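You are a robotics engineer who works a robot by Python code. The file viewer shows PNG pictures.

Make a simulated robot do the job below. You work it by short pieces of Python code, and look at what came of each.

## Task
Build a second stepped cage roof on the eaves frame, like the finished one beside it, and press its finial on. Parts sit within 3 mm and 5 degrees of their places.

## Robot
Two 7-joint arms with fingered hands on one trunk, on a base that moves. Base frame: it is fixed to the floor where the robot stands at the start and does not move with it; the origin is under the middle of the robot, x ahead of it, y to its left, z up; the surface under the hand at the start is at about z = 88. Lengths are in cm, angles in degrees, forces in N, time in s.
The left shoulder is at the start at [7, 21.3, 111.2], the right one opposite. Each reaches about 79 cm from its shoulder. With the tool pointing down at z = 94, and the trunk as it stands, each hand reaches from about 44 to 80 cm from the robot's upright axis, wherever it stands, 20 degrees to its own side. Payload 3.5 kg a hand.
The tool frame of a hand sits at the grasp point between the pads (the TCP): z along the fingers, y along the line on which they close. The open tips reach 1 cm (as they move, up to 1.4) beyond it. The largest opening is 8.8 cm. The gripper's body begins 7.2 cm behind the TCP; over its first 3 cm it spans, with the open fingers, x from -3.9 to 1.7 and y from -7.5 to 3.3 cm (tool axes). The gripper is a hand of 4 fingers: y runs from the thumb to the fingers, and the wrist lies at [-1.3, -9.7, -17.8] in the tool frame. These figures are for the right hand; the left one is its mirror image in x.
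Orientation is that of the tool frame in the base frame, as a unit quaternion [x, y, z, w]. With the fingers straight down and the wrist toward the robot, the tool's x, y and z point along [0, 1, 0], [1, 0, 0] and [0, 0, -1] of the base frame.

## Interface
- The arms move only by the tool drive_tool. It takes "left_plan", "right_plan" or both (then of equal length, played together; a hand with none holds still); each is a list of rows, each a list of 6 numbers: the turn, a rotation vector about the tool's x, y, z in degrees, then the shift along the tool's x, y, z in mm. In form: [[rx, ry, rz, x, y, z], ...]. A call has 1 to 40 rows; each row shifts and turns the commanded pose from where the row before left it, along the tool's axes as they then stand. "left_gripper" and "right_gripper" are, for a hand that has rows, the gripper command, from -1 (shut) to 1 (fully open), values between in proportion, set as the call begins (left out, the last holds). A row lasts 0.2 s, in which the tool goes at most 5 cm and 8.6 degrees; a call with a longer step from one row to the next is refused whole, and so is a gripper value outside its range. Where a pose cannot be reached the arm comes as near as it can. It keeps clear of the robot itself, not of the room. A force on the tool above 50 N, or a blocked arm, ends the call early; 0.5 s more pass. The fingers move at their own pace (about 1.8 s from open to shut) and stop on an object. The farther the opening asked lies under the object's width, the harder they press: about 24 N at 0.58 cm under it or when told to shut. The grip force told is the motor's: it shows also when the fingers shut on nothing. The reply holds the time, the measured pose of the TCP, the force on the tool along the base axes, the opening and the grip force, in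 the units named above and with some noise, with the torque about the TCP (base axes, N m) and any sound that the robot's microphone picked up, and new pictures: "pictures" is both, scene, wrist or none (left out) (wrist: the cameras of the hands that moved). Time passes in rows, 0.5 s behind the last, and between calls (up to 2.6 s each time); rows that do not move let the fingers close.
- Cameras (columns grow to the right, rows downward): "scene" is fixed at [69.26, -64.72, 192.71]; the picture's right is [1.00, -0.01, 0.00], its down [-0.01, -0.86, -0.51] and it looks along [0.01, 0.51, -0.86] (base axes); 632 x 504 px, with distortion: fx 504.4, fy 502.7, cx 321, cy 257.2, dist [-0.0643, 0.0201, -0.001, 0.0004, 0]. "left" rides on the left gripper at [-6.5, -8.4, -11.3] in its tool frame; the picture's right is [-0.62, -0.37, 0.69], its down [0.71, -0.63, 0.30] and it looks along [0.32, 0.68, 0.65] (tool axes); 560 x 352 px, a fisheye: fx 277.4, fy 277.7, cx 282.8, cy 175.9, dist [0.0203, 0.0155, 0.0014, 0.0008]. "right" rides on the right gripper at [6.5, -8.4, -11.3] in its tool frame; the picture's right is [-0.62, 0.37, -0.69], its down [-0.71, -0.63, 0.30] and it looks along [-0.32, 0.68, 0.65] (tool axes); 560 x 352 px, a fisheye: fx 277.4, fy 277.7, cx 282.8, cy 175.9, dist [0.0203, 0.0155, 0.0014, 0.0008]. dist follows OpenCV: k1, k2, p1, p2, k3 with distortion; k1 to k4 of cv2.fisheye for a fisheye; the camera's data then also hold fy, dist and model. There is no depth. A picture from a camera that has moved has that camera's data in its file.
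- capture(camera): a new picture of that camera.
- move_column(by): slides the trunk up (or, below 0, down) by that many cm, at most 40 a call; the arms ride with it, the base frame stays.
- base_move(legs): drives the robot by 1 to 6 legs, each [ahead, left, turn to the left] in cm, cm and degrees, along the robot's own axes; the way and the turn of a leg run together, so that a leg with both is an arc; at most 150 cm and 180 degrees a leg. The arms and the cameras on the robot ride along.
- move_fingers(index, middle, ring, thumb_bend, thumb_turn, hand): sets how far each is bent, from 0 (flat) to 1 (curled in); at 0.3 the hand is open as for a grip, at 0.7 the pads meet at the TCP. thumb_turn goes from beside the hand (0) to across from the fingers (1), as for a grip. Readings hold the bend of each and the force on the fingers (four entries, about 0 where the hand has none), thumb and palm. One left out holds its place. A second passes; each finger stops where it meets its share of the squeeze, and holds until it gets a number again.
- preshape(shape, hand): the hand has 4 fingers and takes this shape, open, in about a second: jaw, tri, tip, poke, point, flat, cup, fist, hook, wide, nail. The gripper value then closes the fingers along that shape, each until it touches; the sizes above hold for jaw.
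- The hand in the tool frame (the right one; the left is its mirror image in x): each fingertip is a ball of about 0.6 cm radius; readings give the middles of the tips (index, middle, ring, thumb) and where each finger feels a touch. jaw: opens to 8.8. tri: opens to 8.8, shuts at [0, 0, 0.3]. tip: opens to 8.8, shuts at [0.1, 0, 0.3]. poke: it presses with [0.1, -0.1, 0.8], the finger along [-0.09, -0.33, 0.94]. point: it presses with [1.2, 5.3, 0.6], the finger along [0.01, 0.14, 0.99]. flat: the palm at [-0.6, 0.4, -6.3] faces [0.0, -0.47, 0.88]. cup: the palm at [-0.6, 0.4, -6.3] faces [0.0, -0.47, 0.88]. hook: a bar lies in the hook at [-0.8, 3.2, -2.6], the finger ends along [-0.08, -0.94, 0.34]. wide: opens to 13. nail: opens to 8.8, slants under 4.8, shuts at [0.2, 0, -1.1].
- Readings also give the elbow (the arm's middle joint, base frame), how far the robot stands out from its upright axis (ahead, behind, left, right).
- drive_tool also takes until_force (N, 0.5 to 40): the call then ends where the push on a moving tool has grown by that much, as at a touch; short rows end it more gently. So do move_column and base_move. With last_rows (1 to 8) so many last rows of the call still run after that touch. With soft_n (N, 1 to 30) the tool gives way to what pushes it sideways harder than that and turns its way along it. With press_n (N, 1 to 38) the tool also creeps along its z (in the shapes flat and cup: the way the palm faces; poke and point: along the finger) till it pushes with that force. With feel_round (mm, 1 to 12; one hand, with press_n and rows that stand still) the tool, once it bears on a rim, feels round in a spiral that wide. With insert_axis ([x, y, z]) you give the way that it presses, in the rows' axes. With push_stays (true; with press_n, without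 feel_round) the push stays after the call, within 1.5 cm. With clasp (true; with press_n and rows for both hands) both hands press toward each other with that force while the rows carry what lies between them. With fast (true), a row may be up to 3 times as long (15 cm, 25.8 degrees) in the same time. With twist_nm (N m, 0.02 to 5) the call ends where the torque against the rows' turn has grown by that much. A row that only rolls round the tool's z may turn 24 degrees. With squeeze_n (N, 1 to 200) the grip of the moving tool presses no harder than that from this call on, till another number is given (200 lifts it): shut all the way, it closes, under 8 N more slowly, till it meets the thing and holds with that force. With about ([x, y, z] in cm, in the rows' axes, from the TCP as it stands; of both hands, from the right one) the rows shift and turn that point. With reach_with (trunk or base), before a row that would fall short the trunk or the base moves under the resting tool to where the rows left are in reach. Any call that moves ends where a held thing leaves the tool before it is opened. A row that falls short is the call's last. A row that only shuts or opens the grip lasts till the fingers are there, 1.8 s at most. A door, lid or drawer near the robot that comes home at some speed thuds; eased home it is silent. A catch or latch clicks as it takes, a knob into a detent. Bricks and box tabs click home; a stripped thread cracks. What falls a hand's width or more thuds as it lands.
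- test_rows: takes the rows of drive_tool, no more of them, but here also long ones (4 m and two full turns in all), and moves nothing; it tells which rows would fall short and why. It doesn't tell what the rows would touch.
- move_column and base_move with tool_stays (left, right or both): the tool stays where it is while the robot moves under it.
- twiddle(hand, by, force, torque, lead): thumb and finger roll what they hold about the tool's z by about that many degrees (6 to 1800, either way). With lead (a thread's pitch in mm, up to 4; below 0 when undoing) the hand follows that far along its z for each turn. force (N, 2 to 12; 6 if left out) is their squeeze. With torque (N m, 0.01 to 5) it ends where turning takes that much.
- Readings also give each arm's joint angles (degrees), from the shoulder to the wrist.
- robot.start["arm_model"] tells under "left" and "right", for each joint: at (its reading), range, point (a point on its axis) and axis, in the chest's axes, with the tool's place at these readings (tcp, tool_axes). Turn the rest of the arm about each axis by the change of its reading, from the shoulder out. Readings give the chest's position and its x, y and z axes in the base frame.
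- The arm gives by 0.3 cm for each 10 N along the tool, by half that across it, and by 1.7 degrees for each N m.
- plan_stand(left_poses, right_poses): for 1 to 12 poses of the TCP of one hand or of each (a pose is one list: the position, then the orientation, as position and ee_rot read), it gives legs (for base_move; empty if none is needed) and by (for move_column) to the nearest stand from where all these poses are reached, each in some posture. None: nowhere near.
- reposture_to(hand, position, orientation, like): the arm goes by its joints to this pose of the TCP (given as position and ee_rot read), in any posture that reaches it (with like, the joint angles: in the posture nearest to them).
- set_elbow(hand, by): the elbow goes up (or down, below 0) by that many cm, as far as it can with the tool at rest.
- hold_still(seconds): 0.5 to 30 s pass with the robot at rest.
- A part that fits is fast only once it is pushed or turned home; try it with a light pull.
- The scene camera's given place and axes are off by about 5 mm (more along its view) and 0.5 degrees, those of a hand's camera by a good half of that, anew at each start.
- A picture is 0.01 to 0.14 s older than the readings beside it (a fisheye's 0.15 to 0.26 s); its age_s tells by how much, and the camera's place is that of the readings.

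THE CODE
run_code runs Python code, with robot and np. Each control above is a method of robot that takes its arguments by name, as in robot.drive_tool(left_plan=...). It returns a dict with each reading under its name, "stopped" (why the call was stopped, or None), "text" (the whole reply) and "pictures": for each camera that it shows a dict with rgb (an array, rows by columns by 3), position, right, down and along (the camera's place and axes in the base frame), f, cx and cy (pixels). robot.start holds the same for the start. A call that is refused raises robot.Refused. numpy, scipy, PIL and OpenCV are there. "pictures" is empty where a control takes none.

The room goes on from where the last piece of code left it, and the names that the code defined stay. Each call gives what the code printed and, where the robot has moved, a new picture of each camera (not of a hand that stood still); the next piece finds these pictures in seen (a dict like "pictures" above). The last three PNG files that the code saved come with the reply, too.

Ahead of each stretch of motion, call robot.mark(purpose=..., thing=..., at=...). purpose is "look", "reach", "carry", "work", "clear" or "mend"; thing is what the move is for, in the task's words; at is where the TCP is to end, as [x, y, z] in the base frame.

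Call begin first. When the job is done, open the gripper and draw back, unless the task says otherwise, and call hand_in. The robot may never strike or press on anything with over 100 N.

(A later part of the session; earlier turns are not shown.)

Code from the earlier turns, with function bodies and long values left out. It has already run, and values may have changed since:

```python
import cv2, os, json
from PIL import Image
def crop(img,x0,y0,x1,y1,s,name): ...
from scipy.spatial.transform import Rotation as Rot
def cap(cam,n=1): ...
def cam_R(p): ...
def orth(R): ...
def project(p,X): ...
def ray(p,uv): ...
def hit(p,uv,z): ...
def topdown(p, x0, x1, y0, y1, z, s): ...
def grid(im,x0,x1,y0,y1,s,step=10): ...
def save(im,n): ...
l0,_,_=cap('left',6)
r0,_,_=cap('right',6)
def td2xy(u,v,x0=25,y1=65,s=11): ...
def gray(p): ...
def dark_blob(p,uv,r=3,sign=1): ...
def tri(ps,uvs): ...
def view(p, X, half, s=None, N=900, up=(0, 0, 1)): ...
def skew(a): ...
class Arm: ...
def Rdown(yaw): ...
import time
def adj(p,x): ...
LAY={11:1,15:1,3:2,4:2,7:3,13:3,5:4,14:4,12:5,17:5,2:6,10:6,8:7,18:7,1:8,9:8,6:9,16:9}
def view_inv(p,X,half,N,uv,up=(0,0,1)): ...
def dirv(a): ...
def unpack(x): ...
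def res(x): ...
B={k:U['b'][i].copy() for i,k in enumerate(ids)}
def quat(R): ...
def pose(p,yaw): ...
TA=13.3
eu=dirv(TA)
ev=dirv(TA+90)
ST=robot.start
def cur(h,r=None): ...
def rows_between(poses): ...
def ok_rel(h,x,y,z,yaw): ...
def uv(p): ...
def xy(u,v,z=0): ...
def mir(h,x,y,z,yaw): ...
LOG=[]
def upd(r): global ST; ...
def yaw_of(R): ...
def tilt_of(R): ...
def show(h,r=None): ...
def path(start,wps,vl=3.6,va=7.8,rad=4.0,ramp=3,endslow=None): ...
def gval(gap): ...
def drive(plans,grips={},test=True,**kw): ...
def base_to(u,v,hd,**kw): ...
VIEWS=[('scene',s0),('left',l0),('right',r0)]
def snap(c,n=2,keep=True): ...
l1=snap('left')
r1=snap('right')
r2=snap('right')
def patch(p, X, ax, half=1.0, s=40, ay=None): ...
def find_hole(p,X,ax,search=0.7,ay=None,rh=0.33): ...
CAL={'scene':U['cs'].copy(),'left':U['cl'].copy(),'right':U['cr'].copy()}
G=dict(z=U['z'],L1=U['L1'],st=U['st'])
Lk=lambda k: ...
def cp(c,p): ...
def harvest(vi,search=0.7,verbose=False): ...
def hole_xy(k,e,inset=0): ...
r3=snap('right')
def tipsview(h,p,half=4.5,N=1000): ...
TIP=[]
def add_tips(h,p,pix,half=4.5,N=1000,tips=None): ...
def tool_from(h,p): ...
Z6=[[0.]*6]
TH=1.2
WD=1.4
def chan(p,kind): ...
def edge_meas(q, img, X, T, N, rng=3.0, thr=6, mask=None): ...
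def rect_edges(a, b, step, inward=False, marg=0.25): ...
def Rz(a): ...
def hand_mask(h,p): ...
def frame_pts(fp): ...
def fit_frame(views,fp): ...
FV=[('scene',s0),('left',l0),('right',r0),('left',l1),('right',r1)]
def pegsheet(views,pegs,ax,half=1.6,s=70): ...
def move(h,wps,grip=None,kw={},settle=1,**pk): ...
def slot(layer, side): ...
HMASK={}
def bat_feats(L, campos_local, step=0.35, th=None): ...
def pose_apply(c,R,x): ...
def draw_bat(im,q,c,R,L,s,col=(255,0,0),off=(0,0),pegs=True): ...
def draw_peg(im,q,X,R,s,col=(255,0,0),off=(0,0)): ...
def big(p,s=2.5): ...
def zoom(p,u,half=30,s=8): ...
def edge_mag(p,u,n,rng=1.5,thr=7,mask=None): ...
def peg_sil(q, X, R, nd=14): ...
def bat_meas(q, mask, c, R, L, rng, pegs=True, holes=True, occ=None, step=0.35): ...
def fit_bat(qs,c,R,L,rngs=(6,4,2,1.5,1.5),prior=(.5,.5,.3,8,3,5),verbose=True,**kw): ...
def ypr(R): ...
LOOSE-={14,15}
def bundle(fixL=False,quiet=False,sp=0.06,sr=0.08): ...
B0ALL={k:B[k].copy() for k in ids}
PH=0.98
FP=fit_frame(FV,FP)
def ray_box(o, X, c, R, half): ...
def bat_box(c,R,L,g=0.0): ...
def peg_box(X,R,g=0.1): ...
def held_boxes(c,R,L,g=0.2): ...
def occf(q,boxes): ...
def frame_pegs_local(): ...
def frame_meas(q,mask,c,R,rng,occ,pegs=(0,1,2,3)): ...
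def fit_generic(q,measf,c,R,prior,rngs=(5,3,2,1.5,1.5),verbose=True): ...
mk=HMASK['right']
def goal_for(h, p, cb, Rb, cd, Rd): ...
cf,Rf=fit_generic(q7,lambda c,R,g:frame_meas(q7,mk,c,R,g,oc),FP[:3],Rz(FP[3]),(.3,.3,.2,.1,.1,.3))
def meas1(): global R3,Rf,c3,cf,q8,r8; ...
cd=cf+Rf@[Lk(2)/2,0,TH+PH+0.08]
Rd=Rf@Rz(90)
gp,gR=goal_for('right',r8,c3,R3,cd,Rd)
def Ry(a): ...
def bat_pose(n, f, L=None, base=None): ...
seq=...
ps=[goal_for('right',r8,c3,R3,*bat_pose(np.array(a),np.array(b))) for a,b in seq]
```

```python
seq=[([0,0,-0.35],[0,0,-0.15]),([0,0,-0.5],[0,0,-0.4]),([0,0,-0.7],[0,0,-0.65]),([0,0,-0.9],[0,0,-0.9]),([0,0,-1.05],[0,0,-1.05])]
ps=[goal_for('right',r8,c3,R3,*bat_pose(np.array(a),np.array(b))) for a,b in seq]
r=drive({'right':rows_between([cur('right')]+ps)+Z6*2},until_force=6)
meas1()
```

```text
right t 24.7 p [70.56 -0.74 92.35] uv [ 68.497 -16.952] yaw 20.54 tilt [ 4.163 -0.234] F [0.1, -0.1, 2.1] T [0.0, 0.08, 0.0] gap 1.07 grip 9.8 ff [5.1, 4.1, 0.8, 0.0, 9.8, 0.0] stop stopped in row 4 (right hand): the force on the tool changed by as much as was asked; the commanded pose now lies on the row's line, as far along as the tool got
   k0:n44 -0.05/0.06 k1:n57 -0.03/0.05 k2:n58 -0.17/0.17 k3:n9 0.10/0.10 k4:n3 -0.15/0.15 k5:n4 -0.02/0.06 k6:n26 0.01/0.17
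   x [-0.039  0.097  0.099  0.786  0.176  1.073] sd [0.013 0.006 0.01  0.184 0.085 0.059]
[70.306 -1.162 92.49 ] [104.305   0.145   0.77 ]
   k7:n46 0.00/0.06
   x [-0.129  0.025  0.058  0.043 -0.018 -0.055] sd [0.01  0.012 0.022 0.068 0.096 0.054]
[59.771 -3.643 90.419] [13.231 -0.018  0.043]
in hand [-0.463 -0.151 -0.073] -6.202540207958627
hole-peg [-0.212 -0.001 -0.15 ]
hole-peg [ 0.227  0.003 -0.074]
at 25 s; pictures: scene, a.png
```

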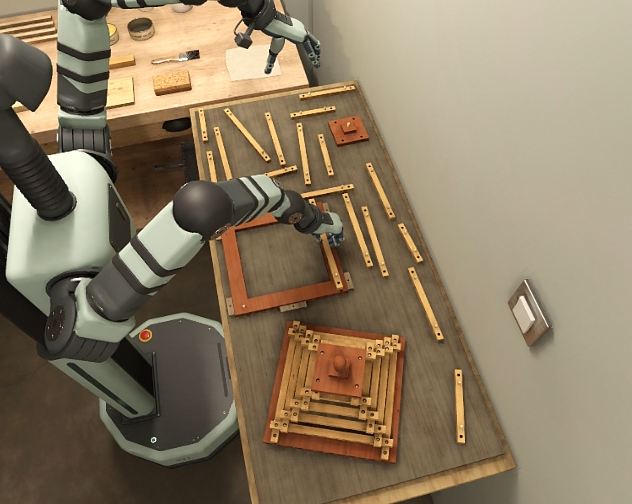

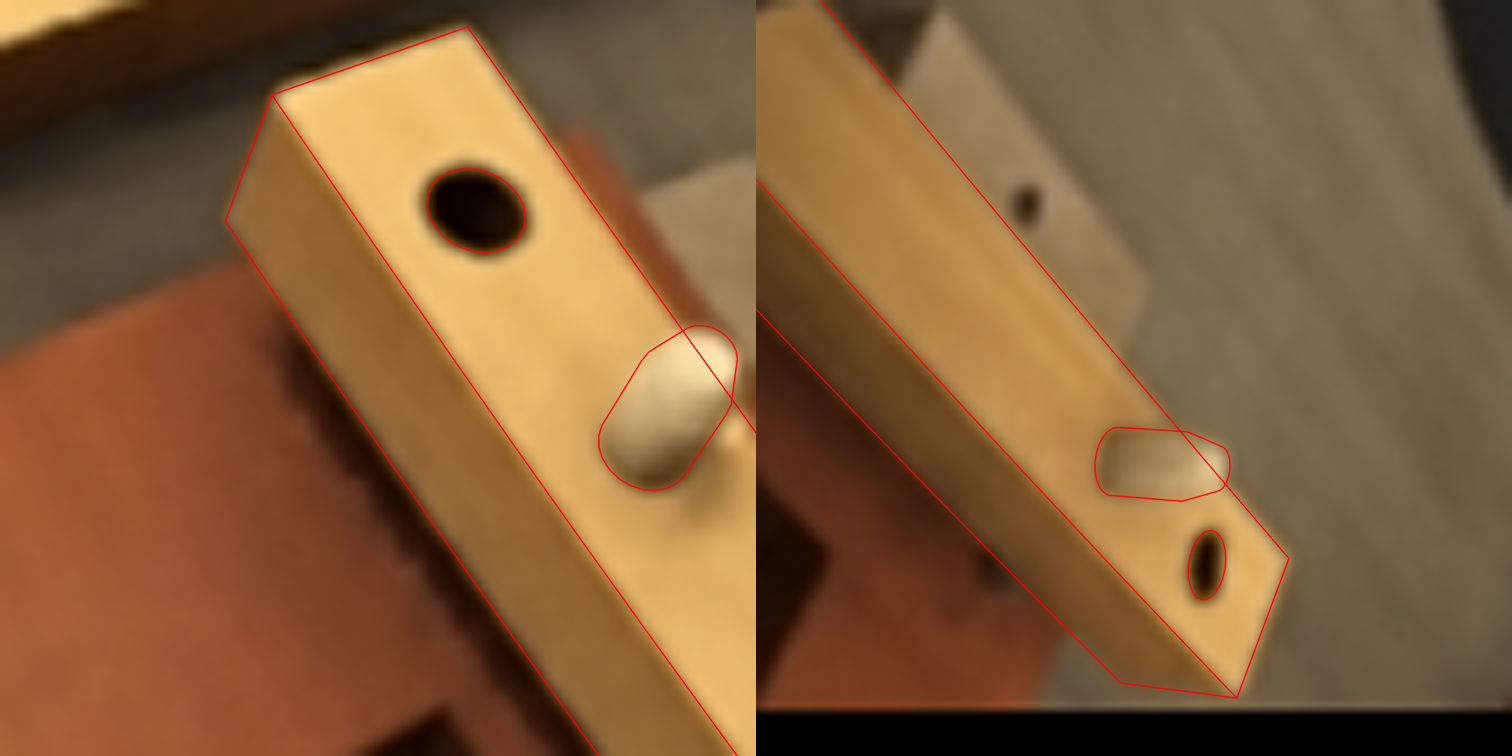

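```python
fs=sorted(os.listdir('pics'),key=lambda s:int(s.split('_')[0])); print(len(fs),fs[-40:])
print(r['text'][-400:])
for l in LOG[-9:]: print(l['clock'],l['right_wrist_force'],l['right_ft_torque'],l['right_position'],[k for k in l if 'mean' in k or 'sound' in k])
```

```text
266 ['516_right.png', '516_right.json', '517_right.json', '517_right.png', '518_right.png', '518_right.json', '518_left.json', '518_left.png', '518_scene.png', '518_scene.json', '521_right.png', '521_right.json', '522_right.json', '522_right.png', '523_right.png', '523_left.json', '523_scene.png', '523_right.json', '523_scene.json', '523_left.png', '526_right.png', '526_right.json', '527_right.json', '527_right.png', '528_right.png', '528_right.json', '528_scene.json', '528_scene.png', '528_left.json', '528_left.png', '531_right.png', '531_right.json', '532_right.png', '532_right.json', '533_scene.json', '533_left.png', '533_right.png', '533_left.json', '533_scene.png', '533_right.json']
 left (down, up): [-72.6, 11.4]
robot x, y, heading: [18.45, -14.16, 12.6]
stands out: [58.8, 26.5, 39.5, 27.4]
chest position: [18.26, -14.09, 116.19]
chest axes: [[0.975, 0.222, -0.0028], [-0.222, 0.975, -0.0009], [0.0025, 0.0015, 1.0]]
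stopped in row 4 (right hand): the force on the tool changed by as much as was asked; the commanded pose now lies on the row's line, as far along as the tool got
15.7 [-0.2, -0.2, -0.4] [-0.01, 0.0, 0.01] [70.45, -0.86, 93.19] ['left_mean force', 'right_mean force']
17.3 [0.5, -0.4, 1.1] [-0.01, 0.01, -0.03] [70.37, -0.96, 92.32] []
18.4 [-0.1, -0.3, -2.0] [0.01, 0.0, 0.02] [70.35, -0.84, 92.78] ['left_mean force', 'right_mean force']
19.4 [0.1, -1.1, -1.2] [0.01, -0.01, 0.03] [70.53, -0.91, 92.8] ['left_mean force', 'right_mean force']
20.2 [-0.9, 0.9, 0.1] [0.0, 0.04, 0.01] [70.54, -0.92, 92.81] ['left_mean force', 'right_mean force']
21.0 [0.1, 0.3, -0.1] [0.03, 0.02, -0.01] [70.55, -0.92, 92.81] ['left_mean force', 'right_mean force']
21.7 [0.1, -0.6, -0.1] [0.04, 0.01, -0.02] [70.52, -0.67, 92.64] ['left_mean force', 'right_mean force']
23.4 [0.4, 0.8, -0.7] [0.01, 0.01, -0.04] [70.53, -0.84, 92.56] ['left_mean force', 'right_mean force']
24.7 [0.1, -0.1, 2.1] [0.0, 0.08, 0.0] [70.56, -0.74, 92.35] []
at 25 s; pictures: none, as the robot has not moved
```

```python
def loadp(n,c='right'):
    j=json.load(open('pics/%d_%s.json'%(n,c))); p={k:(np.array(v) if isinstance(v,list) else v) for k,v in j.items()}
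    p['rgb']=np.array(Image.open('pics/%d_%s.png'%(n,c)).convert('RGB')); p['f32']=p['rgb'].astype(np.float32); return p
ns=sorted({int(f.split('_')[0]) for f in fs if 'right' in f and int(f.split('_')[0])>465})
last=None;PS=[]
for n in ns:
    p=loadp(n)
    if last is None or np.abs(p['position']-last).max()>0: print(n,tool_from('right',p)[0]); PS.append(p)
    last=p['position']
for l in LOG[-9:]: print(l['clock'],l.get('right_mean force'))
def sheet(p):
    q=cp('right',p); t,R=tool_from('right',p)
    c,Rb=fit_generic(q,lambda c,R,g:bat_meas(q,mk,c,R,Lk(1),g),t+R@[-0.45,-0.1,0],R@np.diag([1,-1,-1.])@Rz(-5),(.5,.5,.3,8,3,5),rngs=(8,5,3,2,1.5),verbose=False)
    oc=occf(q,held_boxes(c,Rb,Lk(1)))
    cf,Rf=fit_generic(q,lambda c,R,g:frame_meas(q,mk,c,R,g,oc,()),FP[:3],Rz(FP[3]),(.3,.3,.2,.1,.1,.3),verbose=False)
    out=[]
    for i in (2,1):
        X=cf+Rf@frame_pegs_local()[i]; im,off=zoom(p,project(q,X+[0,0,.5])[0],16,12)
        im=np.clip(im.astype(float)**0.6*9.5,0,255).astype(np.uint8); draw_peg(im,q,X,Rf,12,(0,255,255),off); out.append(im)
    return np.vstack(out)
sel=[p for p in PS if tool_from('right',p)[0][0]<75]
print(len(sel))
save(np.hstack([sheet(sel[i]) for i in (0,1,3,7)]),'a.png')
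```

```text
466 [86.215 -2.484 90.406]
473 [86.196 -2.478 90.405]
478 [70.077 -0.834 93.962]
487 [70.32  -0.601 93.103]
492 [70.229 -0.812 92.548]
504 [70.335 -0.812 92.963]
509 [70.397 -0.784 92.852]
513 [70.405 -0.8   92.857]
521 [70.364 -0.629 92.726]
526 [70.43  -0.748 92.538]
531 [70.28  -0.679 92.404]
15.7 [0.06, 0.3, -0.36]
17.3 None
18.4 [-0.06, -0.2, -0.52]
19.4 [0.08, -0.41, 0.31]
20.2 [0.01, -0.24, 0.04]
21.0 [0.01, -0.01, -0.56]
21.7 [0.22, 0.17, -0.28]
23.4 [0.07, -0.12, 0.04]
24.7 None
9
at 25 s; pictures: a.png
```

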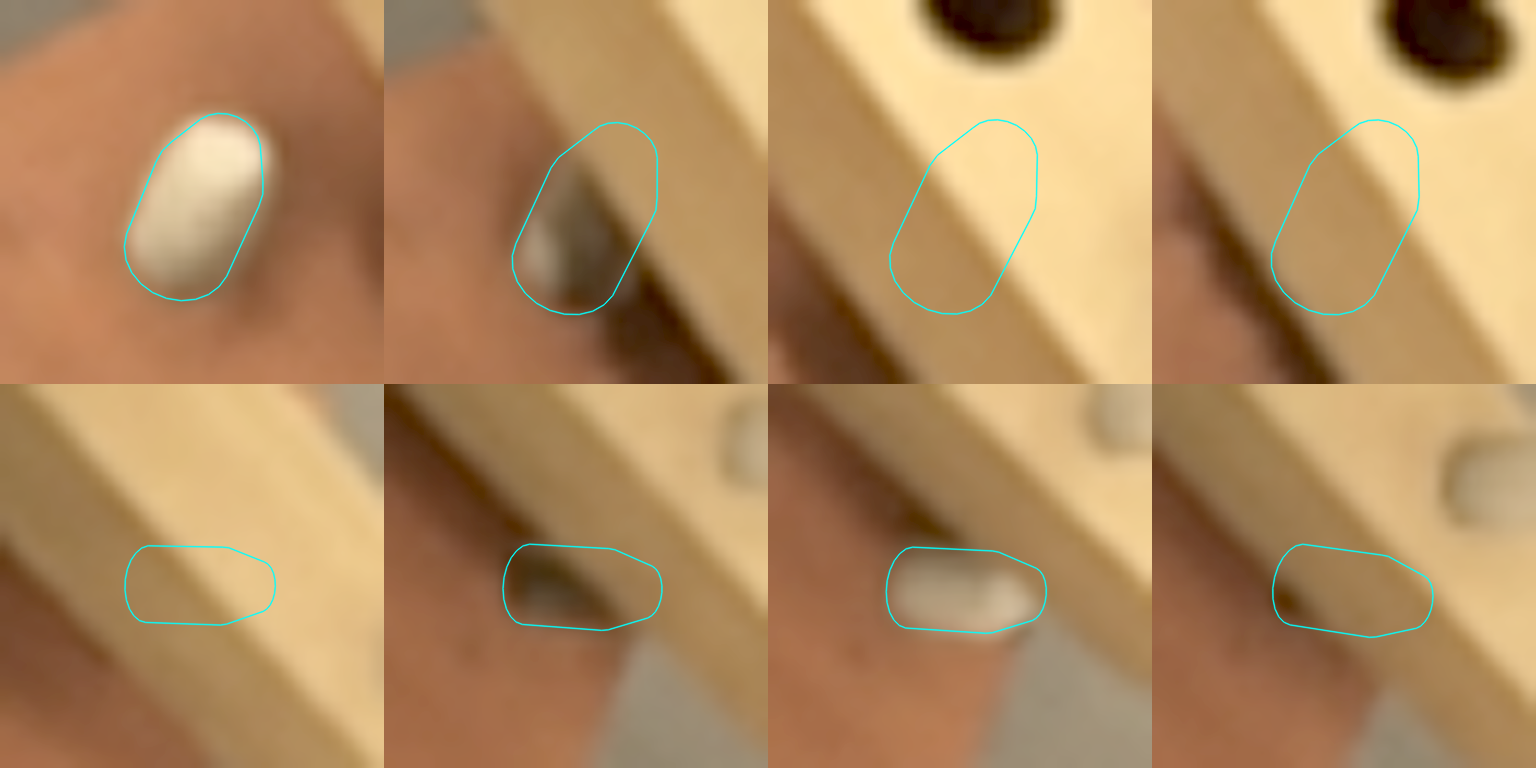

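```python
HIST=[]
def meas1(verbose=False):
    global r8,q8,c3,R3,cf,Rf
    r8=snap('right',keep=False); q8=cp('right',r8); HIST.append(r8); t,R=tool_from('right',r8)
    c3,R3=fit_generic(q8,lambda c,R,g:bat_meas(q8,mk,c,R,Lk(1),g),t+R@[-0.45,-0.1,0],Rz(103.2),(.5,.5,.3,8,3,5),verbose=verbose)
    oc=occf(q8,held_boxes(c3,R3,Lk(1)))
    cf,Rf=fit_generic(q8,lambda c,R,g:frame_meas(q8,mk,c,R,g,oc,()),FP[:3],Rz(FP[3]),(.3,.3,.2,.1,.1,.3),verbose=verbose)
    print('  in hand',R.T@(c3-t),ypr((R@np.diag([1,-1,-1.])).T@R3),'ends',*[Rf.T@(c3+R3@[e*Lk(1)/2,0,-TH]-cf)-[Lk(2)/2,e*Lk(1)/2,PH] for e in (1,-1)],'roll %.1f'%ypr(R3)[2],ST.get('right_mean force'))
def turn_rows(h,angs):
    p0,R0=cur(h); return rows_between([(p0,R0)]+[(p0,Rz(a)@R0) for a in angs])
r=drive({'right':turn_rows('right',[-0.35,-0.7,-1.05])+Z6*2},press_n=3)
meas1()
```

```text
right t 25.9 p [70.42 -0.95 92.36] uv [ 68.313 -17.125] yaw 19.63 tilt [ 4.196 -0.014] F [1.2, 0.0, 1.4] T [0.0, 0.05, -0.01] gap 1.07 grip 9.9 ff [4.8, 4.2, 0.9, 0.0, 9.9, 0.0] stop None
  in hand [-0.447 -0.139 -0.048] [-5.532 -0.39  -4.074] ends [-0.206 -0.03  -0.206] [ 0.07  -0.029 -0.191] roll 0.2 [0.4, 0.1, 1.33]
at 26 s; pictures: scene
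```

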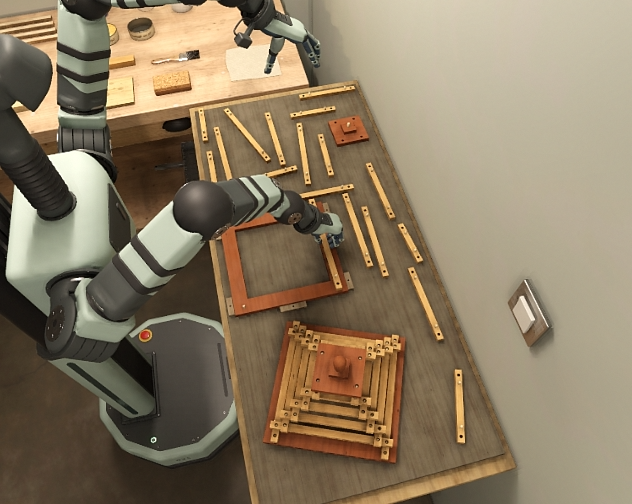

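```python
def pivot_rows(h,piv,angs,shift=np.zeros(3)):
    p0,R0=cur(h); n=len(angs); return rows_between([(p0,R0)]+[(piv+Rz(a)@(p0-piv)+shift*(i+1)/n,Rz(a)@R0) for i,a in enumerate(angs)])
piv=c3+R3@[-Lk(1)/2,0,0]
r=drive({'right':pivot_rows('right',piv,[-0.35,-0.7,-1.0],-0.05*eu+0.03*ev)+Z6*2},press_n=3)
meas1()
```

```text
right t 27.3 p [70.57 -0.83 91.69] uv [ 68.486 -17.042] yaw 18.73 tilt [ 4.384 -0.181] F [-0.1, 0.0, 0.1] T [0.0, 0.01, 0.02] gap 1.06 grip 9.6 ff [4.6, 4.0, 1.4, 0.0, 9.7, 0.1] stop None
  in hand [-0.435 -0.121 -0.018] [-5.825 -0.678 -3.82 ] ends [ 0.114  0.004 -0.618] [-0.001  0.004 -0.643] roll 0.6 [0.18, 0.59, -0.28]
at 27 s; pictures: scene, right
```

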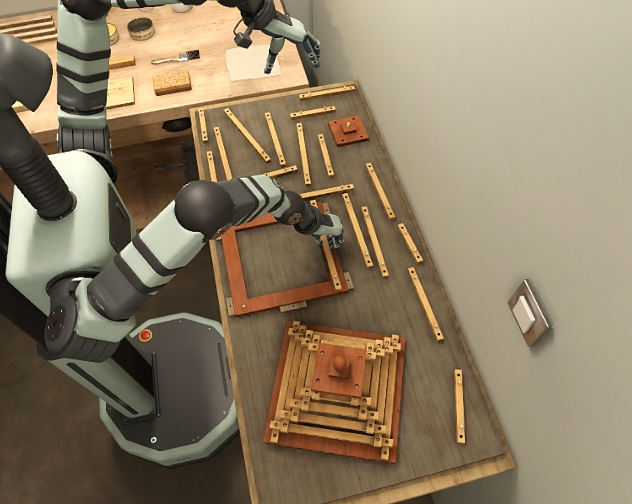

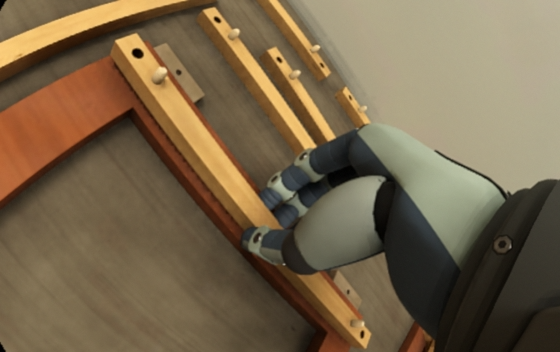

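```python
p0,R0=cur('right')
r=drive({'right':rows_between([(p0-[0,0,d],R0) for d in (0,0.2,0.35,0.5)])+Z6*2},until_force=3)
meas1(True)
```

```text
right t 28.8 p [70.58 -0.78 91.55] uv [ 68.508 -16.996] yaw 18.73 tilt [ 4.384 -0.181] F [0.5, 0.5, -0.2] T [-0.01, -0.01, -0.03] gap 1.07 grip 10.2 ff [4.8, 4.0, 1.4, 0.1, 10.0, 0.1] stop stopped in row 5 (right hand): the force on the tool changed by as much as was asked; the commanded pose now lies on the row's line, as far along as the tool got
   k0:n44 -0.04/0.04 k1:n57 -0.02/0.04 k2:n19 -0.57/0.57 k3:n9 0.07/0.07 k4:n3 -0.07/0.07 k5:n4 0.03/0.16 k6:n26 0.05/0.14
   x [-0.008  0.056  0.057  0.263  0.366 -0.374] sd [0.015 0.007 0.01  0.218 0.091 0.062]
   k7:n63 0.14/0.15
   x [-0.105 -0.141  0.194 -0.032 -0.14  -0.141] sd [0.013 0.012 0.025 0.064 0.088 0.052]
  in hand [-0.453 -0.16  -0.052] [-5.876 -0.395 -4.078] ends [ 0.133  0.052 -1.108] [ 0.003  0.053 -0.971] roll 0.3 [-0.32, 0.38, 3.57]
at 29 s; pictures: scene
```

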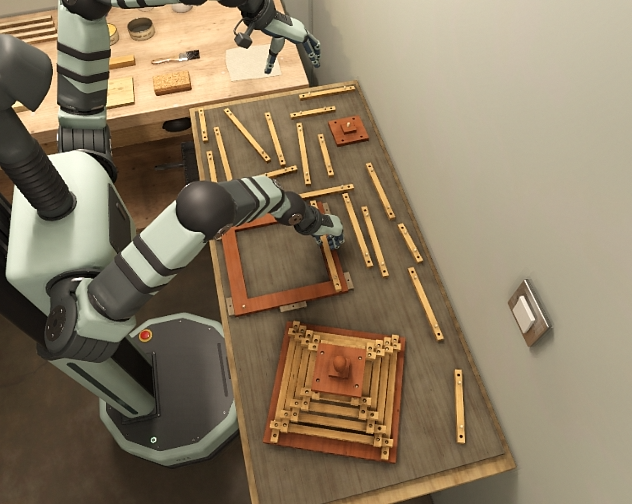

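```python
SEAT1=HIST[-1]
robot.mark(purpose='clear',thing='first-layer batten, far side',at=list(map(float,xy(62,-42,118))))
r=drive({'right':Z6*2},{'right':gval(2.6)})
REL1=snap('right',keep=False)
r=upd(robot.preshape(shape='tri',hand='left')); print(ST['left_fingertips'],ST['left_finger_gap'])
b=B[11]; ywl=b[2]-90
robot.mark(purpose='reach',thing='second first-layer batten',at=[float(b[0]),float(b[1]),90.2])
p0,R0=cur('right')
pr=path((p0,R0),[(p0+[0,0,9],R0),(xy(62,-42,118),Rdown(TA))],rad=5)
pl=path(cur('left'),[([b[0],b[1]+1,104],Rdown(ywl)),([b[0],b[1],95],Rdown(ywl))],endslow=0.8)
r=drive({'right':pr,'left':pl+Z6*2},{'left':gval(2.3)})
print(ST['left_fingertips'],ST['left_joint angles'])
l2=snap('left'); r9=snap('right')
save(tipsview('left',l2),'a.png')
```

```text
right t 30.7 p [70.59 -0.75 91.59] uv [ 68.524 -16.969] yaw 18.73 tilt [ 4.225 -0.207] F [-0.8, 0.5, 1.0] T [0.04, -0.03, 0.01] gap 2.59 grip 0.1 ff [1.6, 0.0, 0.0, 0.1, 0.1, 0.1] stop None
[[-0.73, 4.88, 0.18], [0.72, 5.08, 0.31], [2.06, -0.69, -4.17], [0.01, -4.94, 0.1]] 8.63
right t 36.7 p [ 69.92 -26.54 118.03] uv [ 61.939 -41.913] yaw 13.32 tilt [-0.09   0.071] F [0.0, -0.1, 0.0] T [-0.04, -0.04, -0.02] gap 2.55 grip 0.1 ff [0.0, 0.0, 0.0, 0.0, 0.0, 0.1] stop None
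left t 36.7 p [65.33 13.9  95.1 ] uv [66.775 -1.502] yaw -76.67 tilt [0.087 0.241] F [-0.2, 0.1, 0.4] T [0.01, -0.05, 0.0] gap 2.14 grip 0.1 ff [0.0, 0.1, 0.0, 0.0, 0.1, 0.0] stop None
[[-0.74, 1.68, 0.25], [0.67, 1.69, 0.4], [2.11, -0.55, -4.69], [-0.03, -1.79, 0.31]] [122.7, 33.7, 33.1, 87.0, 12.5, -46.4, -104.6]
at 37 s; pictures: scene, right, left, a.png
```

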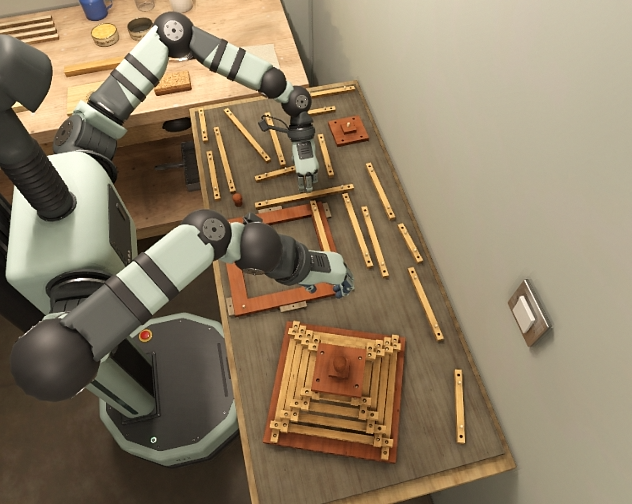

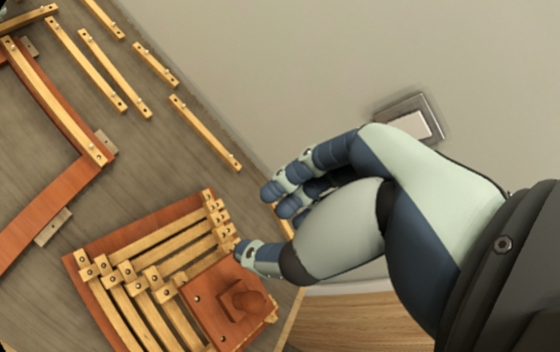

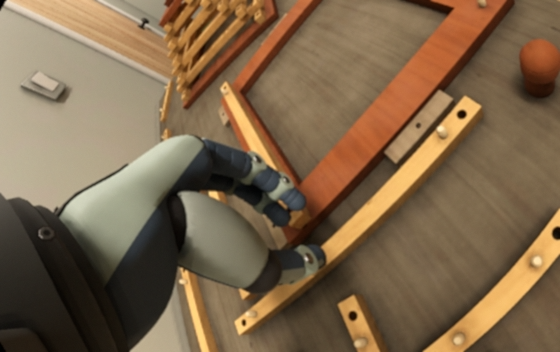

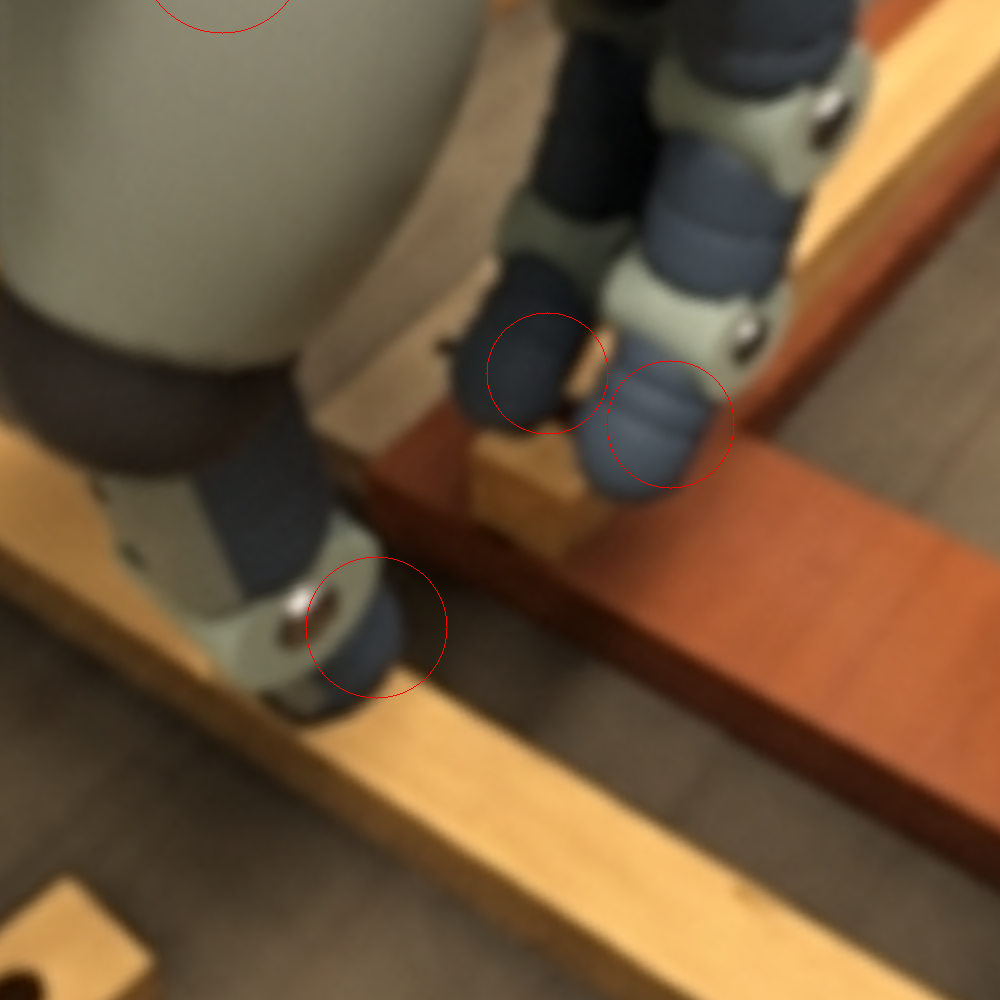

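```python
def add_tips(h,p,pix,half=4.5,N=1000,tips=None):
    q=cp(h,p); t,R=p['tool']; X=t+R@[0,0,0.3]; tips=tips or ST[h+'_fingertips']; t2,R2=tool_from(h,p)
    for i,a in pix.items(): TIP.append((h,p,t2+R2@tips[i],view_inv(q,X,half,N,a)))
add_tips('left',l2,{0:(641,440),1:(515,376),3:(330,645)})
LOOSE-={12}
print(harvest(len(VIEWS)-2,0.6,True),harvest(len(VIEWS)-1,0.6,True))
bundle(True)
m=np.zeros((352,560),np.uint8)
cv2.fillPoly(m,[np.array([(308,205),(300,186),(275,164),(246,148),(196,131),(160,138),(0,190),(0,352),(130,352),(168,310),(182,268),(220,286),(254,296),(280,284),(304,280),(326,262),(322,245),(300,240),(280,246),(262,232),(292,228)],np.int32)],1)
HMASK['left']=cv2.dilate(m,np.ones((7,7),np.uint8))>0
im=l2['rgb'].copy(); im[HMASK['left']]//=2; save(cv2.resize(im,None,fx=2,fy=2),'a.png')
q=cp('left',l2)
c,R=fit_generic(q,lambda c,R,g:bat_meas(q,HMASK['left'],c,R,Lk(1),g),np.r_[B[11][:2],G['z']],Rz(B[11][2]),(.5,.5,.5,8,3,5)); print(c,ypr(R),B[11])
q=cp('right',REL1)
c,R=fit_generic(q,lambda c,R,g:bat_meas(q,HMASK['right'],c,R,Lk(1),g),slot(1,1)[0],Rz(103.2),(.5,.5,.5,8,3,5)); print(c,ypr(R))
out=[]
for u in ((138,68),(350,322)):
    im,off=zoom(REL1,u,42,9); draw_bat(im,q,c,R,Lk(1),9,off=off); out.append(im)
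save(np.hstack(out),'b.png')
```

```text
7 1 [-0.19   0.322] 0.305 219
11 0 [0.301 0.107] 0.297 254
11 1 [0.346 0.137] 0.262 255
11 1 [-0.213 -0.105] 0.26 222
13 0 [ 0.075 -0.201] 0.257 209
13 1 [-0.006 -0.157] 0.26 227
16 0 [ 0.009 -0.202] 0.27 223
16 1 [-0.042 -0.184] 0.279 210
17 0 [-0.048 -0.179] 0.275 217
17 1 [-0.082 -0.169] 0.284 209
3 7
scene [ 0.026  0.501 -0.924 -0.044 -0.087  0.131] [0.188 0.139 0.101 0.059 0.077 0.081]
left [-0.038 -0.052  0.198  0.163  0.299  0.051] [0.056 0.053 0.091 0.095 0.09  0.078]
right [ 0.249  0.244  0.342 -0.384  0.2    0.119] [0.051 0.052 0.092 0.094 0.058 0.068]
{'z': 90.26819186971, 'L1': 23.399822433503957, 'st': 1.8000086930280417} [0.086 0.001 0.   ]
rms 0.4961779159306158 max 2.4881908169705493 cost 45.58932416185108
[[ 0.    -0.     0.    -0.    -0.     0.   ]
 [-0.021  0.041 -0.016 -0.032  0.006 -0.005]
 [-0.011  0.002 -0.004 -0.007 -0.012 -0.009]
 [-0.023 -0.022  0.011  0.013  0.03  -0.024]
 [-0.059 -0.078  0.067 -0.01  -0.    -0.064]
 [ 0.011  0.131 -0.112  0.059  0.031 -0.05 ]
 [ 0.016  0.149 -0.019  0.044 -0.009  0.022]
 [ 0.09  -0.051  0.338 -0.019  0.028  0.024]
 [ 0.035 -0.021  0.013 -0.008  0.014  0.017]
 [-0.017 -0.049 -0.075 -0.065 -0.036 -0.012]
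 [-0.036  0.012 -0.059  0.002  0.018  0.029]
 [ 0.027 -0.028  0.066  0.005  0.037  0.075]]
   k0:n45 -0.02/0.04 k1:n66 -0.00/0.03 k2:n44 -0.10/0.21 k3:n10 0.12/0.12 k4:n2 -1.52/1.52 k5:n4 0.04/0.05 k6:n26 0.08/0.24
   x [ 0.03  -0.023  0.061 -2.886 -0.062  0.092] sd [0.015 0.009 0.018 0.287 0.145 0.071]
[65.681 13.965 90.329] [13.264 -0.059 -2.886] [65.646 13.98  13.171]
   k0:n44 -0.02/0.04 k1:n55 -0.01/0.03 k2:n10 -0.72/0.72 k3:n9 0.04/0.04 k4:n3 0.07/0.24 k5:n4 0.02/0.14 k6:n28 0.10/0.18
   x [-0.237 -0.11   0.039 -0.578  0.26  -0.352] sd [0.015 0.007 0.01  0.231 0.09  0.06 ]
[70.574 -1.361 91.6  ] [102.846   0.259  -0.578]
at 37 s; pictures: a.png, b.png
```

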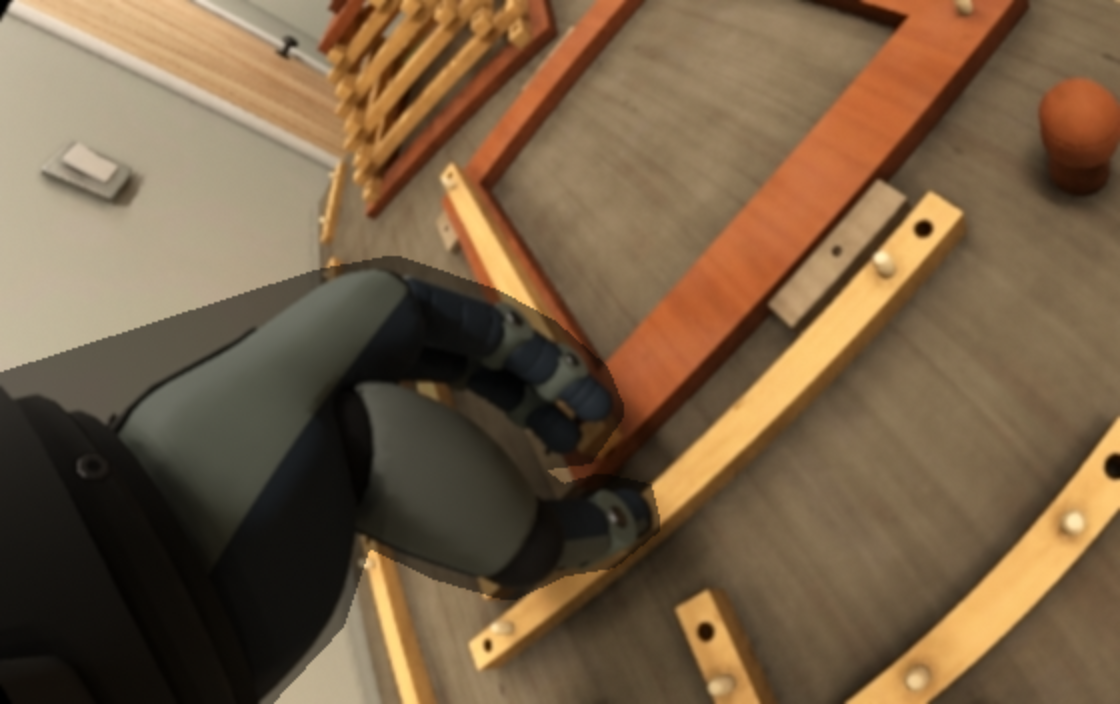

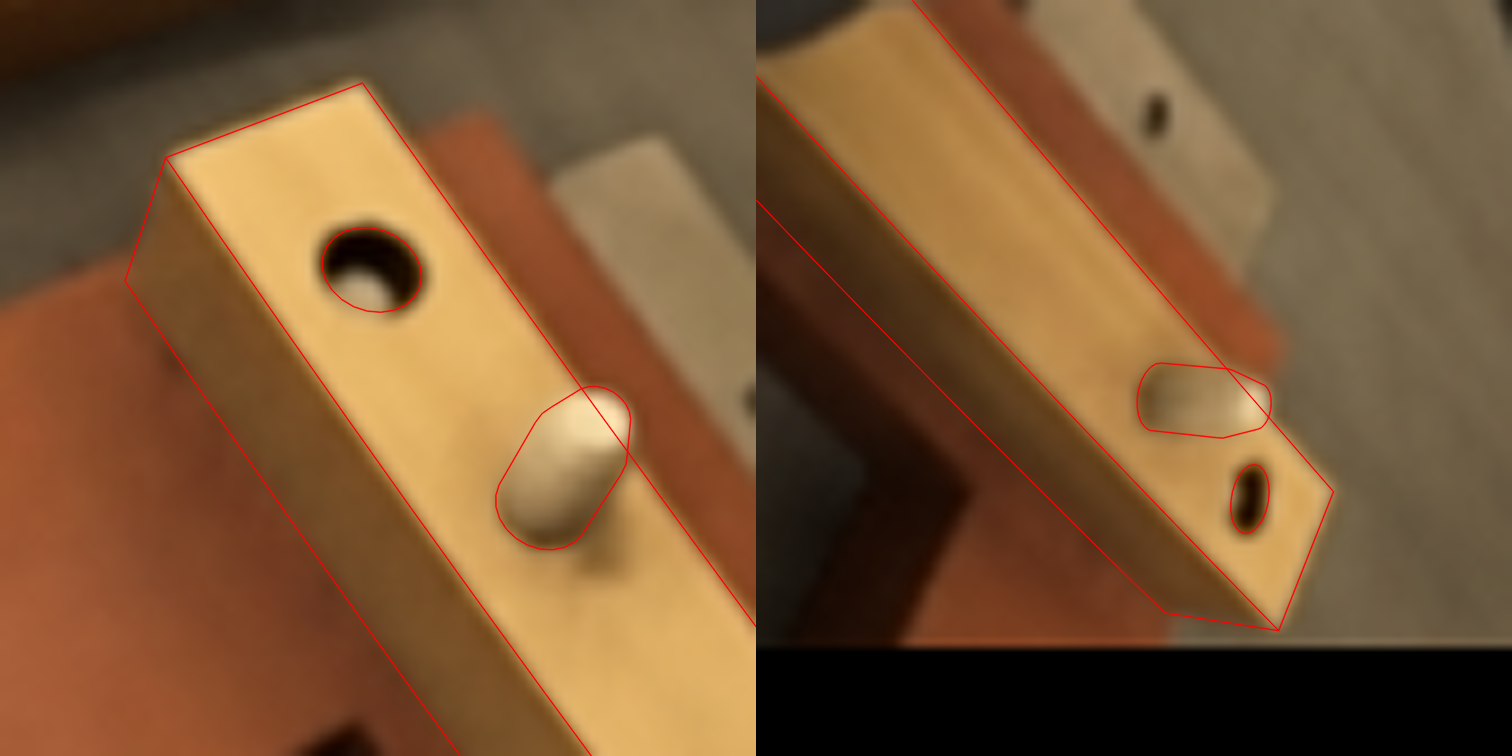

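```python
from scipy.sparse import lil_matrix
FP=fit_frame(FV+[('left',l2)],FP)
def noocc(X): return np.zeros(len(X),bool)
def infront(q,c,ang=0.35):
    d=c-q['position']; return d@q['along']>ang*np.linalg.norm(d)
GV=[]  # global views: dict(cam,p,items=[(objkey,L,meas)])
OBJ={}
def gadd(h,p,loose,held=None,seated=(),frame=True,mask=None,stale=0.06,tag=None):
    q=cp(h,p); mask=HMASK.get(h) if mask is None else mask; items=[]; boxes=[]
    if held is not None:
        c,R,L=held; key=('held',len(GV)); OBJ[key]=(c,R)
        items.append((key,L,bat_meas(q,mask,c,R,L,1.5))); boxes+=held_boxes(c,R,L)
    sb=[]
    for key,L in seated: sb+=held_boxes(*OBJ[key],L,0.1)
    # per-view offset from the frame or the loose parts
    off=np.zeros(3)
    if frame:
        oc=occf(q,boxes+sb); cf,Rf=fit_generic(q,lambda c,R,g:frame_meas(q,mask,c,R,g,oc),FP[:3],Rz(FP[3]),(.3,.3,.2,.1,.1,.2),verbose=False)
        items.append(('frame',0,frame_meas(q,mask,cf,Rf,1.5,oc))); off=cf-FP[:3]
    oc=occf(q,boxes)
    for k in loose:
        key=('loose',k); OBJ.setdefault(key,(np.r_[B[k][:2],G['z']],Rz(B[k][2]))); L=Lk(LAY[k])
        c,R=fit_generic(q,lambda c,R,g:bat_meas(q,mask,c,R,L,g,occ=oc,step=0.6),OBJ[key][0]+off,OBJ[key][1],(.3,.3,.1,.2,.2,.3),rngs=(3,2,1.5),verbose=False)
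        m=bat_meas(q,mask,c,R,L,1.5,occ=oc,step=0.6); kp=~np.isin(m[4],(2,4)); items.append((key,L,[a[kp] for a in m]))
    for key,L in seated:
        c,R=fit_generic(q,lambda c,R,g:bat_meas(q,mask,c,R,L,g,occ=oc,holes=False),OBJ[key][0]+off,OBJ[key][1],(.3,.3,.1,.2,.2,.5),verbose=False)
        m=bat_meas(q,mask,c,R,L,1.5,occ=oc,holes=False); kp=~np.isin(m[4],(2,4)); items.append((key,L,[a[kp] for a in m]))
    GV.append(dict(cam=h,p=p,items=items,stale=stale)); print(tag,[(k,len(m[0])) for k,L,m in items])
def heldfit(h,p,L,c0=(-0.45,-0.1,0),yaw0=-5,holes=True,verbose=False):
    q=cp(h,p); t,R=tool_from(h,p)
    return fit_generic(q,lambda c,R,g:bat_meas(q,HMASK[h],c,R,L,g,holes=holes),t+R@np.array(c0),R@np.diag([1,-1,-1.])@Rz(yaw0),(.5,.5,.3,8,3,5),rngs=(9,6,4,2,1.5,1.5),verbose=verbose)
OBJ[('seat',1,1)]=(slot(1,1)[0],Rz(slot(1,1)[1])); S11=[(('seat',1,1),Lk(1))]
B[15]=B0ALL[15].copy(); B[14]=B0ALL[14].copy(); B[12]=B0ALL[12].copy()
gadd('left',l0,[6,7,8,11,13],mask=HMASK['left'],tag='l0')
gadd('right',r0,[13],tag='r0')
gadd('left',l1,[6,8,11,13,14,15,16],tag='l1')
gadd('right',r1,[13,14,15,16],tag='r1')
gadd('right',r2,[13,14,15,16],frame=False,stale=0.3,tag='r2')
gadd('right',r3,[13,14,15],frame=False,stale=0.3,tag='r3')
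for i in (0,1,3,4): gadd('right',sel[i],[11,13],held=(*heldfit('right',sel[i],Lk(1)),Lk(1)),tag='h%d'%i)
gadd('right',REL1,[11,13],seated=S11,tag='rel')
gadd('right',r9,[13,16,17],seated=S11,tag='r9')
gadd('left',l2,[11,7,6],seated=S11,tag='l2')
```

```text
[60.109 -3.722 90.318 13.197 13.079 13.075  9.709  9.681] 888 0.13864301439921217
l0 [('frame', 215), (('loose', 6), 59), (('loose', 7), 87), (('loose', 8), 71), (('loose', 11), 106), (('loose', 13), 96)]
r0 [('frame', 227), (('loose', 13), 59)]
l1 [('frame', 123), (('loose', 6), 64), (('loose', 8), 73), (('loose', 11), 111), (('loose', 13), 98), (('loose', 14), 90), (('loose', 15), 104), (('loose', 16), 57)]
r1 [('frame', 86), (('loose', 13), 97), (('loose', 14), 87), (('loose', 15), 110), (('loose', 16), 63)]
r2 [(('loose', 13), 77), (('loose', 14), 106), (('loose', 15), 119), (('loose', 16), 67)]
r3 [(('loose', 13), 63), (('loose', 14), 97), (('loose', 15), 105)]
h0 [(('held', 6), 194), ('frame', 58), (('loose', 11), 57), (('loose', 13), 65)]
h1 [(('held', 7), 194), ('frame', 59), (('loose', 11), 64), (('loose', 13), 61)]
h3 [(('held', 8), 193), ('frame', 54), (('loose', 11), 56), (('loose', 13), 62)]
h4 [(('held', 9), 200), ('frame', 50), (('loose', 11), 38), (('loose', 13), 63)]
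rel [('frame', 68), (('loose', 11), 25), (('loose', 13), 61), (('seat', 1, 1), 136)]
r9 [('frame', 119), (('loose', 13), 101), (('loose', 16), 67), (('loose', 17), 90), (('seat', 1, 1), 156)]
l2 [('frame', 141), (('loose', 11), 104), (('loose', 7), 30), (('loose', 6), 44), (('seat', 1, 1), 96)]
at 37 s; pictures: none, as the robot has not moved
```

```python
DN=['dW','dOV','dTH','pr','ph','pin','fa','fb','fc','fd','bl','br','z','dzf','layer']
def gsolve(intr=False,show_views=False):
    keys=['frame']+sorted({k for v in GV for k,_,_ in v['items'] if k!='frame'},key=str)
    idx={};n=0
    for k in keys:
        d=6 if k[0]=='held' else 3; idx[k]=slice(n,n+d); n+=d
    iv=n; n+=6*len(GV); ic=n; n+=20; idm=n; n+=len(DN)
    def getq(x,h,p,j=None):
        c=x[ic+(10 if h=='left' else 0):][:10]; pv=x[iv+6*j:][:6] if j is not None else np.zeros(6)
        q=adj(p,CAL[h]+c[:6]+np.r_[0,0,0,pv[3:]]); q['position']=q['position']+pv[:3]
        q['f']=q['f']*(1+c[6]); q['fy']=q['fy']*(1+c[6]); q['cx']+=c[7]; q['cy']+=c[8]; q['dist']=q['dist']+[c[9],0,0,0]; return q
    def opose(x,k,D):
        y=x[idx[k]]
        if k=='frame': return np.r_[FP[:2]+y[:2],G['z']+D['z']+D['dzf']],Rz(FP[3]+y[2])
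        c,R=OBJ[k]
        if k[0]=='held': return pose_apply(c,R,y)
        z=G['z']+D['z']+(D['dzf']+(TH+D['layer'])*k[1] if k[0]=='seat' else 0)
        return np.r_[c[:2]+y[:2],z],Rz(ypr(R)[0]+y[2])
    def vres(x,j,raw=False):
        v=GV[j]; D=dict(zip(DN,x[idm:])); q=getq(x,v['cam'],v['p'],j); out=[]
        for k,L,(X,u,nn,w,K) in v['items']:
            X=X.copy(); pg=K==6
            if k=='frame':
                e=K==7; outer=(np.abs(X[:,0])>FP[4]-0.01)|(np.abs(X[:,1])>FP[5]-0.01)
                X[e&outer,:2]*=1+np.array([D['fa'],D['fb']])/13; X[e&~outer,:2]*=1+np.array([D['fc'],D['fd']])/9.7
                o=np.sign(X[pg,:2])*[Lk(2)/2,Lk(1)/2]; o2=o
            else:
                X[K<=2,1]*=1+D['dW']/WD; X[K==2,2]*=1+D['dTH']/TH; e=(K==3)|(K==4); X[e,0]+=np.sign(X[e,0])*D['dOV']
                o=np.sign(X[pg,:1])*[L/2-G['st'],0]; o2=np.sign(X[pg,:1])*[L/2-G['st']+D['pin'],0]
            X[pg,:2]=o2+(X[pg,:2]-o)*(1+D['pr']/0.28); X[pg,2]*=1+D['ph']
            c,R=opose(x,k,D); r=((project(q,X@R.T+c)-u)*nn).sum(1)+np.where(K<=4,D['bl'],0)+np.where(K==7,D['br'],0)
            out.append(r if raw else r*w/0.25)
        if raw: return out
        r=np.concatenate(out); return np.sign(r)*np.sqrt(np.log1p(r**2))
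    sg=np.full(n,5.); 
    for j,v in enumerate(GV): sg[iv+6*j:][:6]=[.07,.07,max(.07,v['stale']),.05,.05,.05]
    for o in (0,10): sg[ic+o:][:10]=[.3,.3,.3,.3,.3,.3]+([.005,1.5,1.5,.01] if intr else [1e-6,1e-4,1e-4,1e-6])
    sg[idm:]=.2; sg[idm+DN.index('dzf')]=0.2 if intr==2 else 1e-4; sg[idm+DN.index('layer')]=.01
    def pri(x):
        y=x.copy(); y[ic:ic+6]+=CAL['right']; y[ic+10:ic+16]+=CAL['left']
        return np.r_[y/sg,np.concatenate([(project(getq(x,c,p),X)[0]-u)/1.6 for c,p,X,u in TIP])]
    x=np.zeros(n)
    for it in range(8):
        Js=[];rs=[]
        for j,v in enumerate(GV):
            cols=list(range(iv+6*j,iv+6*j+6))+list(range(ic+(10 if v['cam']=='left' else 0),ic+(20 if v['cam']=='left' else 10)))+list(range(idm,n))
            for k,_,_ in v['items']: cols+=list(range(n))[idx[k]]
            r=vres(x,j); J=np.zeros((len(r),n))
            for c in cols: y=x.copy(); y[c]+=1e-5; J[:,c]=(vres(y,j)-r)/1e-5
            Js.append(J);rs.append(r)
        r=pri(x); J=np.zeros((len(r),n)); J[:n]=np.diag(1/sg)
        for c in range(ic,idm): y=x.copy(); y[c]+=1e-5; J[n:,c]=(pri(y)-r)[n:]/1e-5
        J=np.vstack(Js+[J]); r=np.concatenate(rs+[r])
        # robust weights damp the first steps
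        Hs=J.T@J; dx=-np.linalg.solve(Hs,J.T@r); 
        cost=lambda y:sum((vres(y,j)**2).sum() for j in range(len(GV)))+(pri(y)**2).sum()
        a=1;c0=(r**2).sum()
        while a>0.01 and cost(x+a*dx)>c0: a/=2
        x=x+a*dx
    sd=np.sqrt(np.diag(np.linalg.inv(Hs))); D=dict(zip(DN,x[idm:]))
    print('cost',cost(x),'n',len(r)); print({k:'%.3f+-%.3f'%(a,b) for k,a,b in zip(DN,x[idm:],sd[idm:])})
    print('right',x[ic:ic+10],sd[ic:ic+10]); print('left',x[ic+10:idm],sd[ic+10:idm])
    for k in keys:
        if k=='frame' or k[0]!='loose':
            c,R=opose(x,k,D); print(k,c,ypr(R))
    if show_views:
        for j,v in enumerate(GV): print(j,x[iv+6*j:][:6],[round(float(np.median(np.abs(a))),2) for a in vres(x,j,True) if len(a)])
    return x,D,{k:opose(x,k,D) for k in keys},x[ic:ic+10],x[ic+10:idm]
t0=time.time(); g1=gsolve(False,True); print(time.time()-t0); g2=gsolve(True)
```

```text
cost 1262.5055318479235 n 5605
{'dW': '-0.031+-0.003', 'dOV': '-0.025+-0.003', 'dTH': '-0.062+-0.006', 'pr': '0.012+-0.002', 'ph': '-0.053+-0.007', 'pin': '-0.003+-0.003', 'fa': '-0.011+-0.008', 'fb': '-0.005+-0.005', 'fc': '0.000+-0.006', 'fd': '0.032+-0.005', 'bl': '0.310+-0.012', 'br': '0.368+-0.029', 'z': '0.037+-0.073', 'dzf': '0.000+-0.000', 'layer': '-0.003+-0.007'}
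right [-0.01   0.016 -0.015 -0.026 -0.02   0.067 -0.     0.    -0.    -0.   ] [0.043 0.04  0.082 0.055 0.033 0.051 0.    0.    0.    0.   ]
left [-0.043 -0.006  0.007  0.048  0.066  0.015 -0.    -0.     0.     0.   ] [0.046 0.042 0.08  0.061 0.045 0.057 0.    0.    0.    0.   ]
frame [60.049 -3.725 90.305] [13.042  0.     0.   ]
('held', 6) [70.218 -1.489 93.829] [97.426  0.153  1.022]
('held', 7) [70.633 -1.245 93.033] [103.098  -0.351   0.997]
('held', 8) [70.447 -1.391 92.771] [106.291  -0.802  -2.944]
('held', 9) [70.511 -1.375 92.826] [102.332  -0.167   1.428]
('seat', 1, 1) [70.576 -1.269 91.503] [102.967   0.      0.   ]
0 [ 0.017  0.061  0.009 -0.049  0.05  -0.012] [0.16, 0.08, 0.05, 0.08, 0.09, 0.07]
1 [-0.036 -0.037  0.087 -0.032 -0.039 -0.023] [0.1, 0.06]
2 [-0.036 -0.048  0.014  0.002  0.002 -0.02 ] [0.09, 0.09, 0.07, 0.1, 0.07, 0.07, 0.07, 0.09]
3 [-0.066 -0.14   0.072  0.026  0.001 -0.054] [0.11, 0.07, 0.06, 0.08, 0.07]
4 [ 0.055  0.095 -0.069  0.045 -0.    -0.087] [0.06, 0.04, 0.06, 0.06]
5 [ 0.046  0.124  0.019  0.027 -0.001 -0.008] [0.09, 0.04, 0.06]
6 [-0.047 -0.106 -0.041 -0.006  0.006  0.041] [0.06, 0.1, 0.08, 0.05]
7 [ 0.073 -0.11   0.022 -0.022  0.029  0.03 ] [0.07, 0.11, 0.08, 0.06]
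8 [-0.049  0.01  -0.108 -0.021  0.013  0.067] [0.07, 0.14, 0.06, 0.06]
9 [-0.023  0.004  0.043  0.011  0.027  0.036] [0.06, 0.13, 0.04, 0.03]
10 [ 0.046  0.118 -0.093  0.001 -0.069 -0.027] [0.14, 0.08, 0.04, 0.06]
11 [ 0.072  0.028  0.078 -0.036  0.05   0.028] [0.14, 0.07, 0.09, 0.09, 0.09]
12 [-0.032  0.019 -0.069  0.046 -0.032  0.034] [0.09, 0.09, 0.11, 0.25, 0.05]
8.103423595428467
cost 1220.4233509268606 n 5605
{'dW': '-0.030+-0.003', 'dOV': '-0.024+-0.003', 'dTH': '-0.068+-0.006', 'pr': '0.012+-0.002', 'ph': '-0.058+-0.007', 'pin': '-0.002+-0.003', 'fa': '-0.019+-0.008', 'fb': '-0.010+-0.005', 'fc': '-0.007+-0.006', 'fd': '0.031+-0.005', 'bl': '0.313+-0.012', 'br': '0.379+-0.030', 'z': '0.071+-0.075', 'dzf': '-0.000+-0.000', 'layer': '-0.005+-0.007'}
right [-0.058  0.034 -0.019  0.031  0.095  0.028  0.002 -0.083  0.223 -0.003] [0.045 0.042 0.086 0.087 0.072 0.055 0.001 0.383 0.434 0.001]
left [-0.037 -0.03   0.038 -0.032 -0.02  -0.046 -0.003 -0.198  0.083  0.001] [0.047 0.045 0.085 0.099 0.1   0.064 0.001 0.525 0.523 0.   ]
frame [60.071 -3.741 90.339] [13.132  0.     0.   ]
('held', 6) [70.227 -1.491 93.848] [97.525  0.174  0.997]
('held', 7) [70.642 -1.244 93.053] [103.198  -0.326   0.973]
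('held', 8) [70.456 -1.39  92.792] [106.389  -0.764  -2.965]
('held', 9) [70.52  -1.375 92.846] [102.425  -0.132   1.397]
('seat', 1, 1) [70.586 -1.279 91.534] [103.084   0.      0.   ]
at 37 s; pictures: none, as the robot has not moved
```

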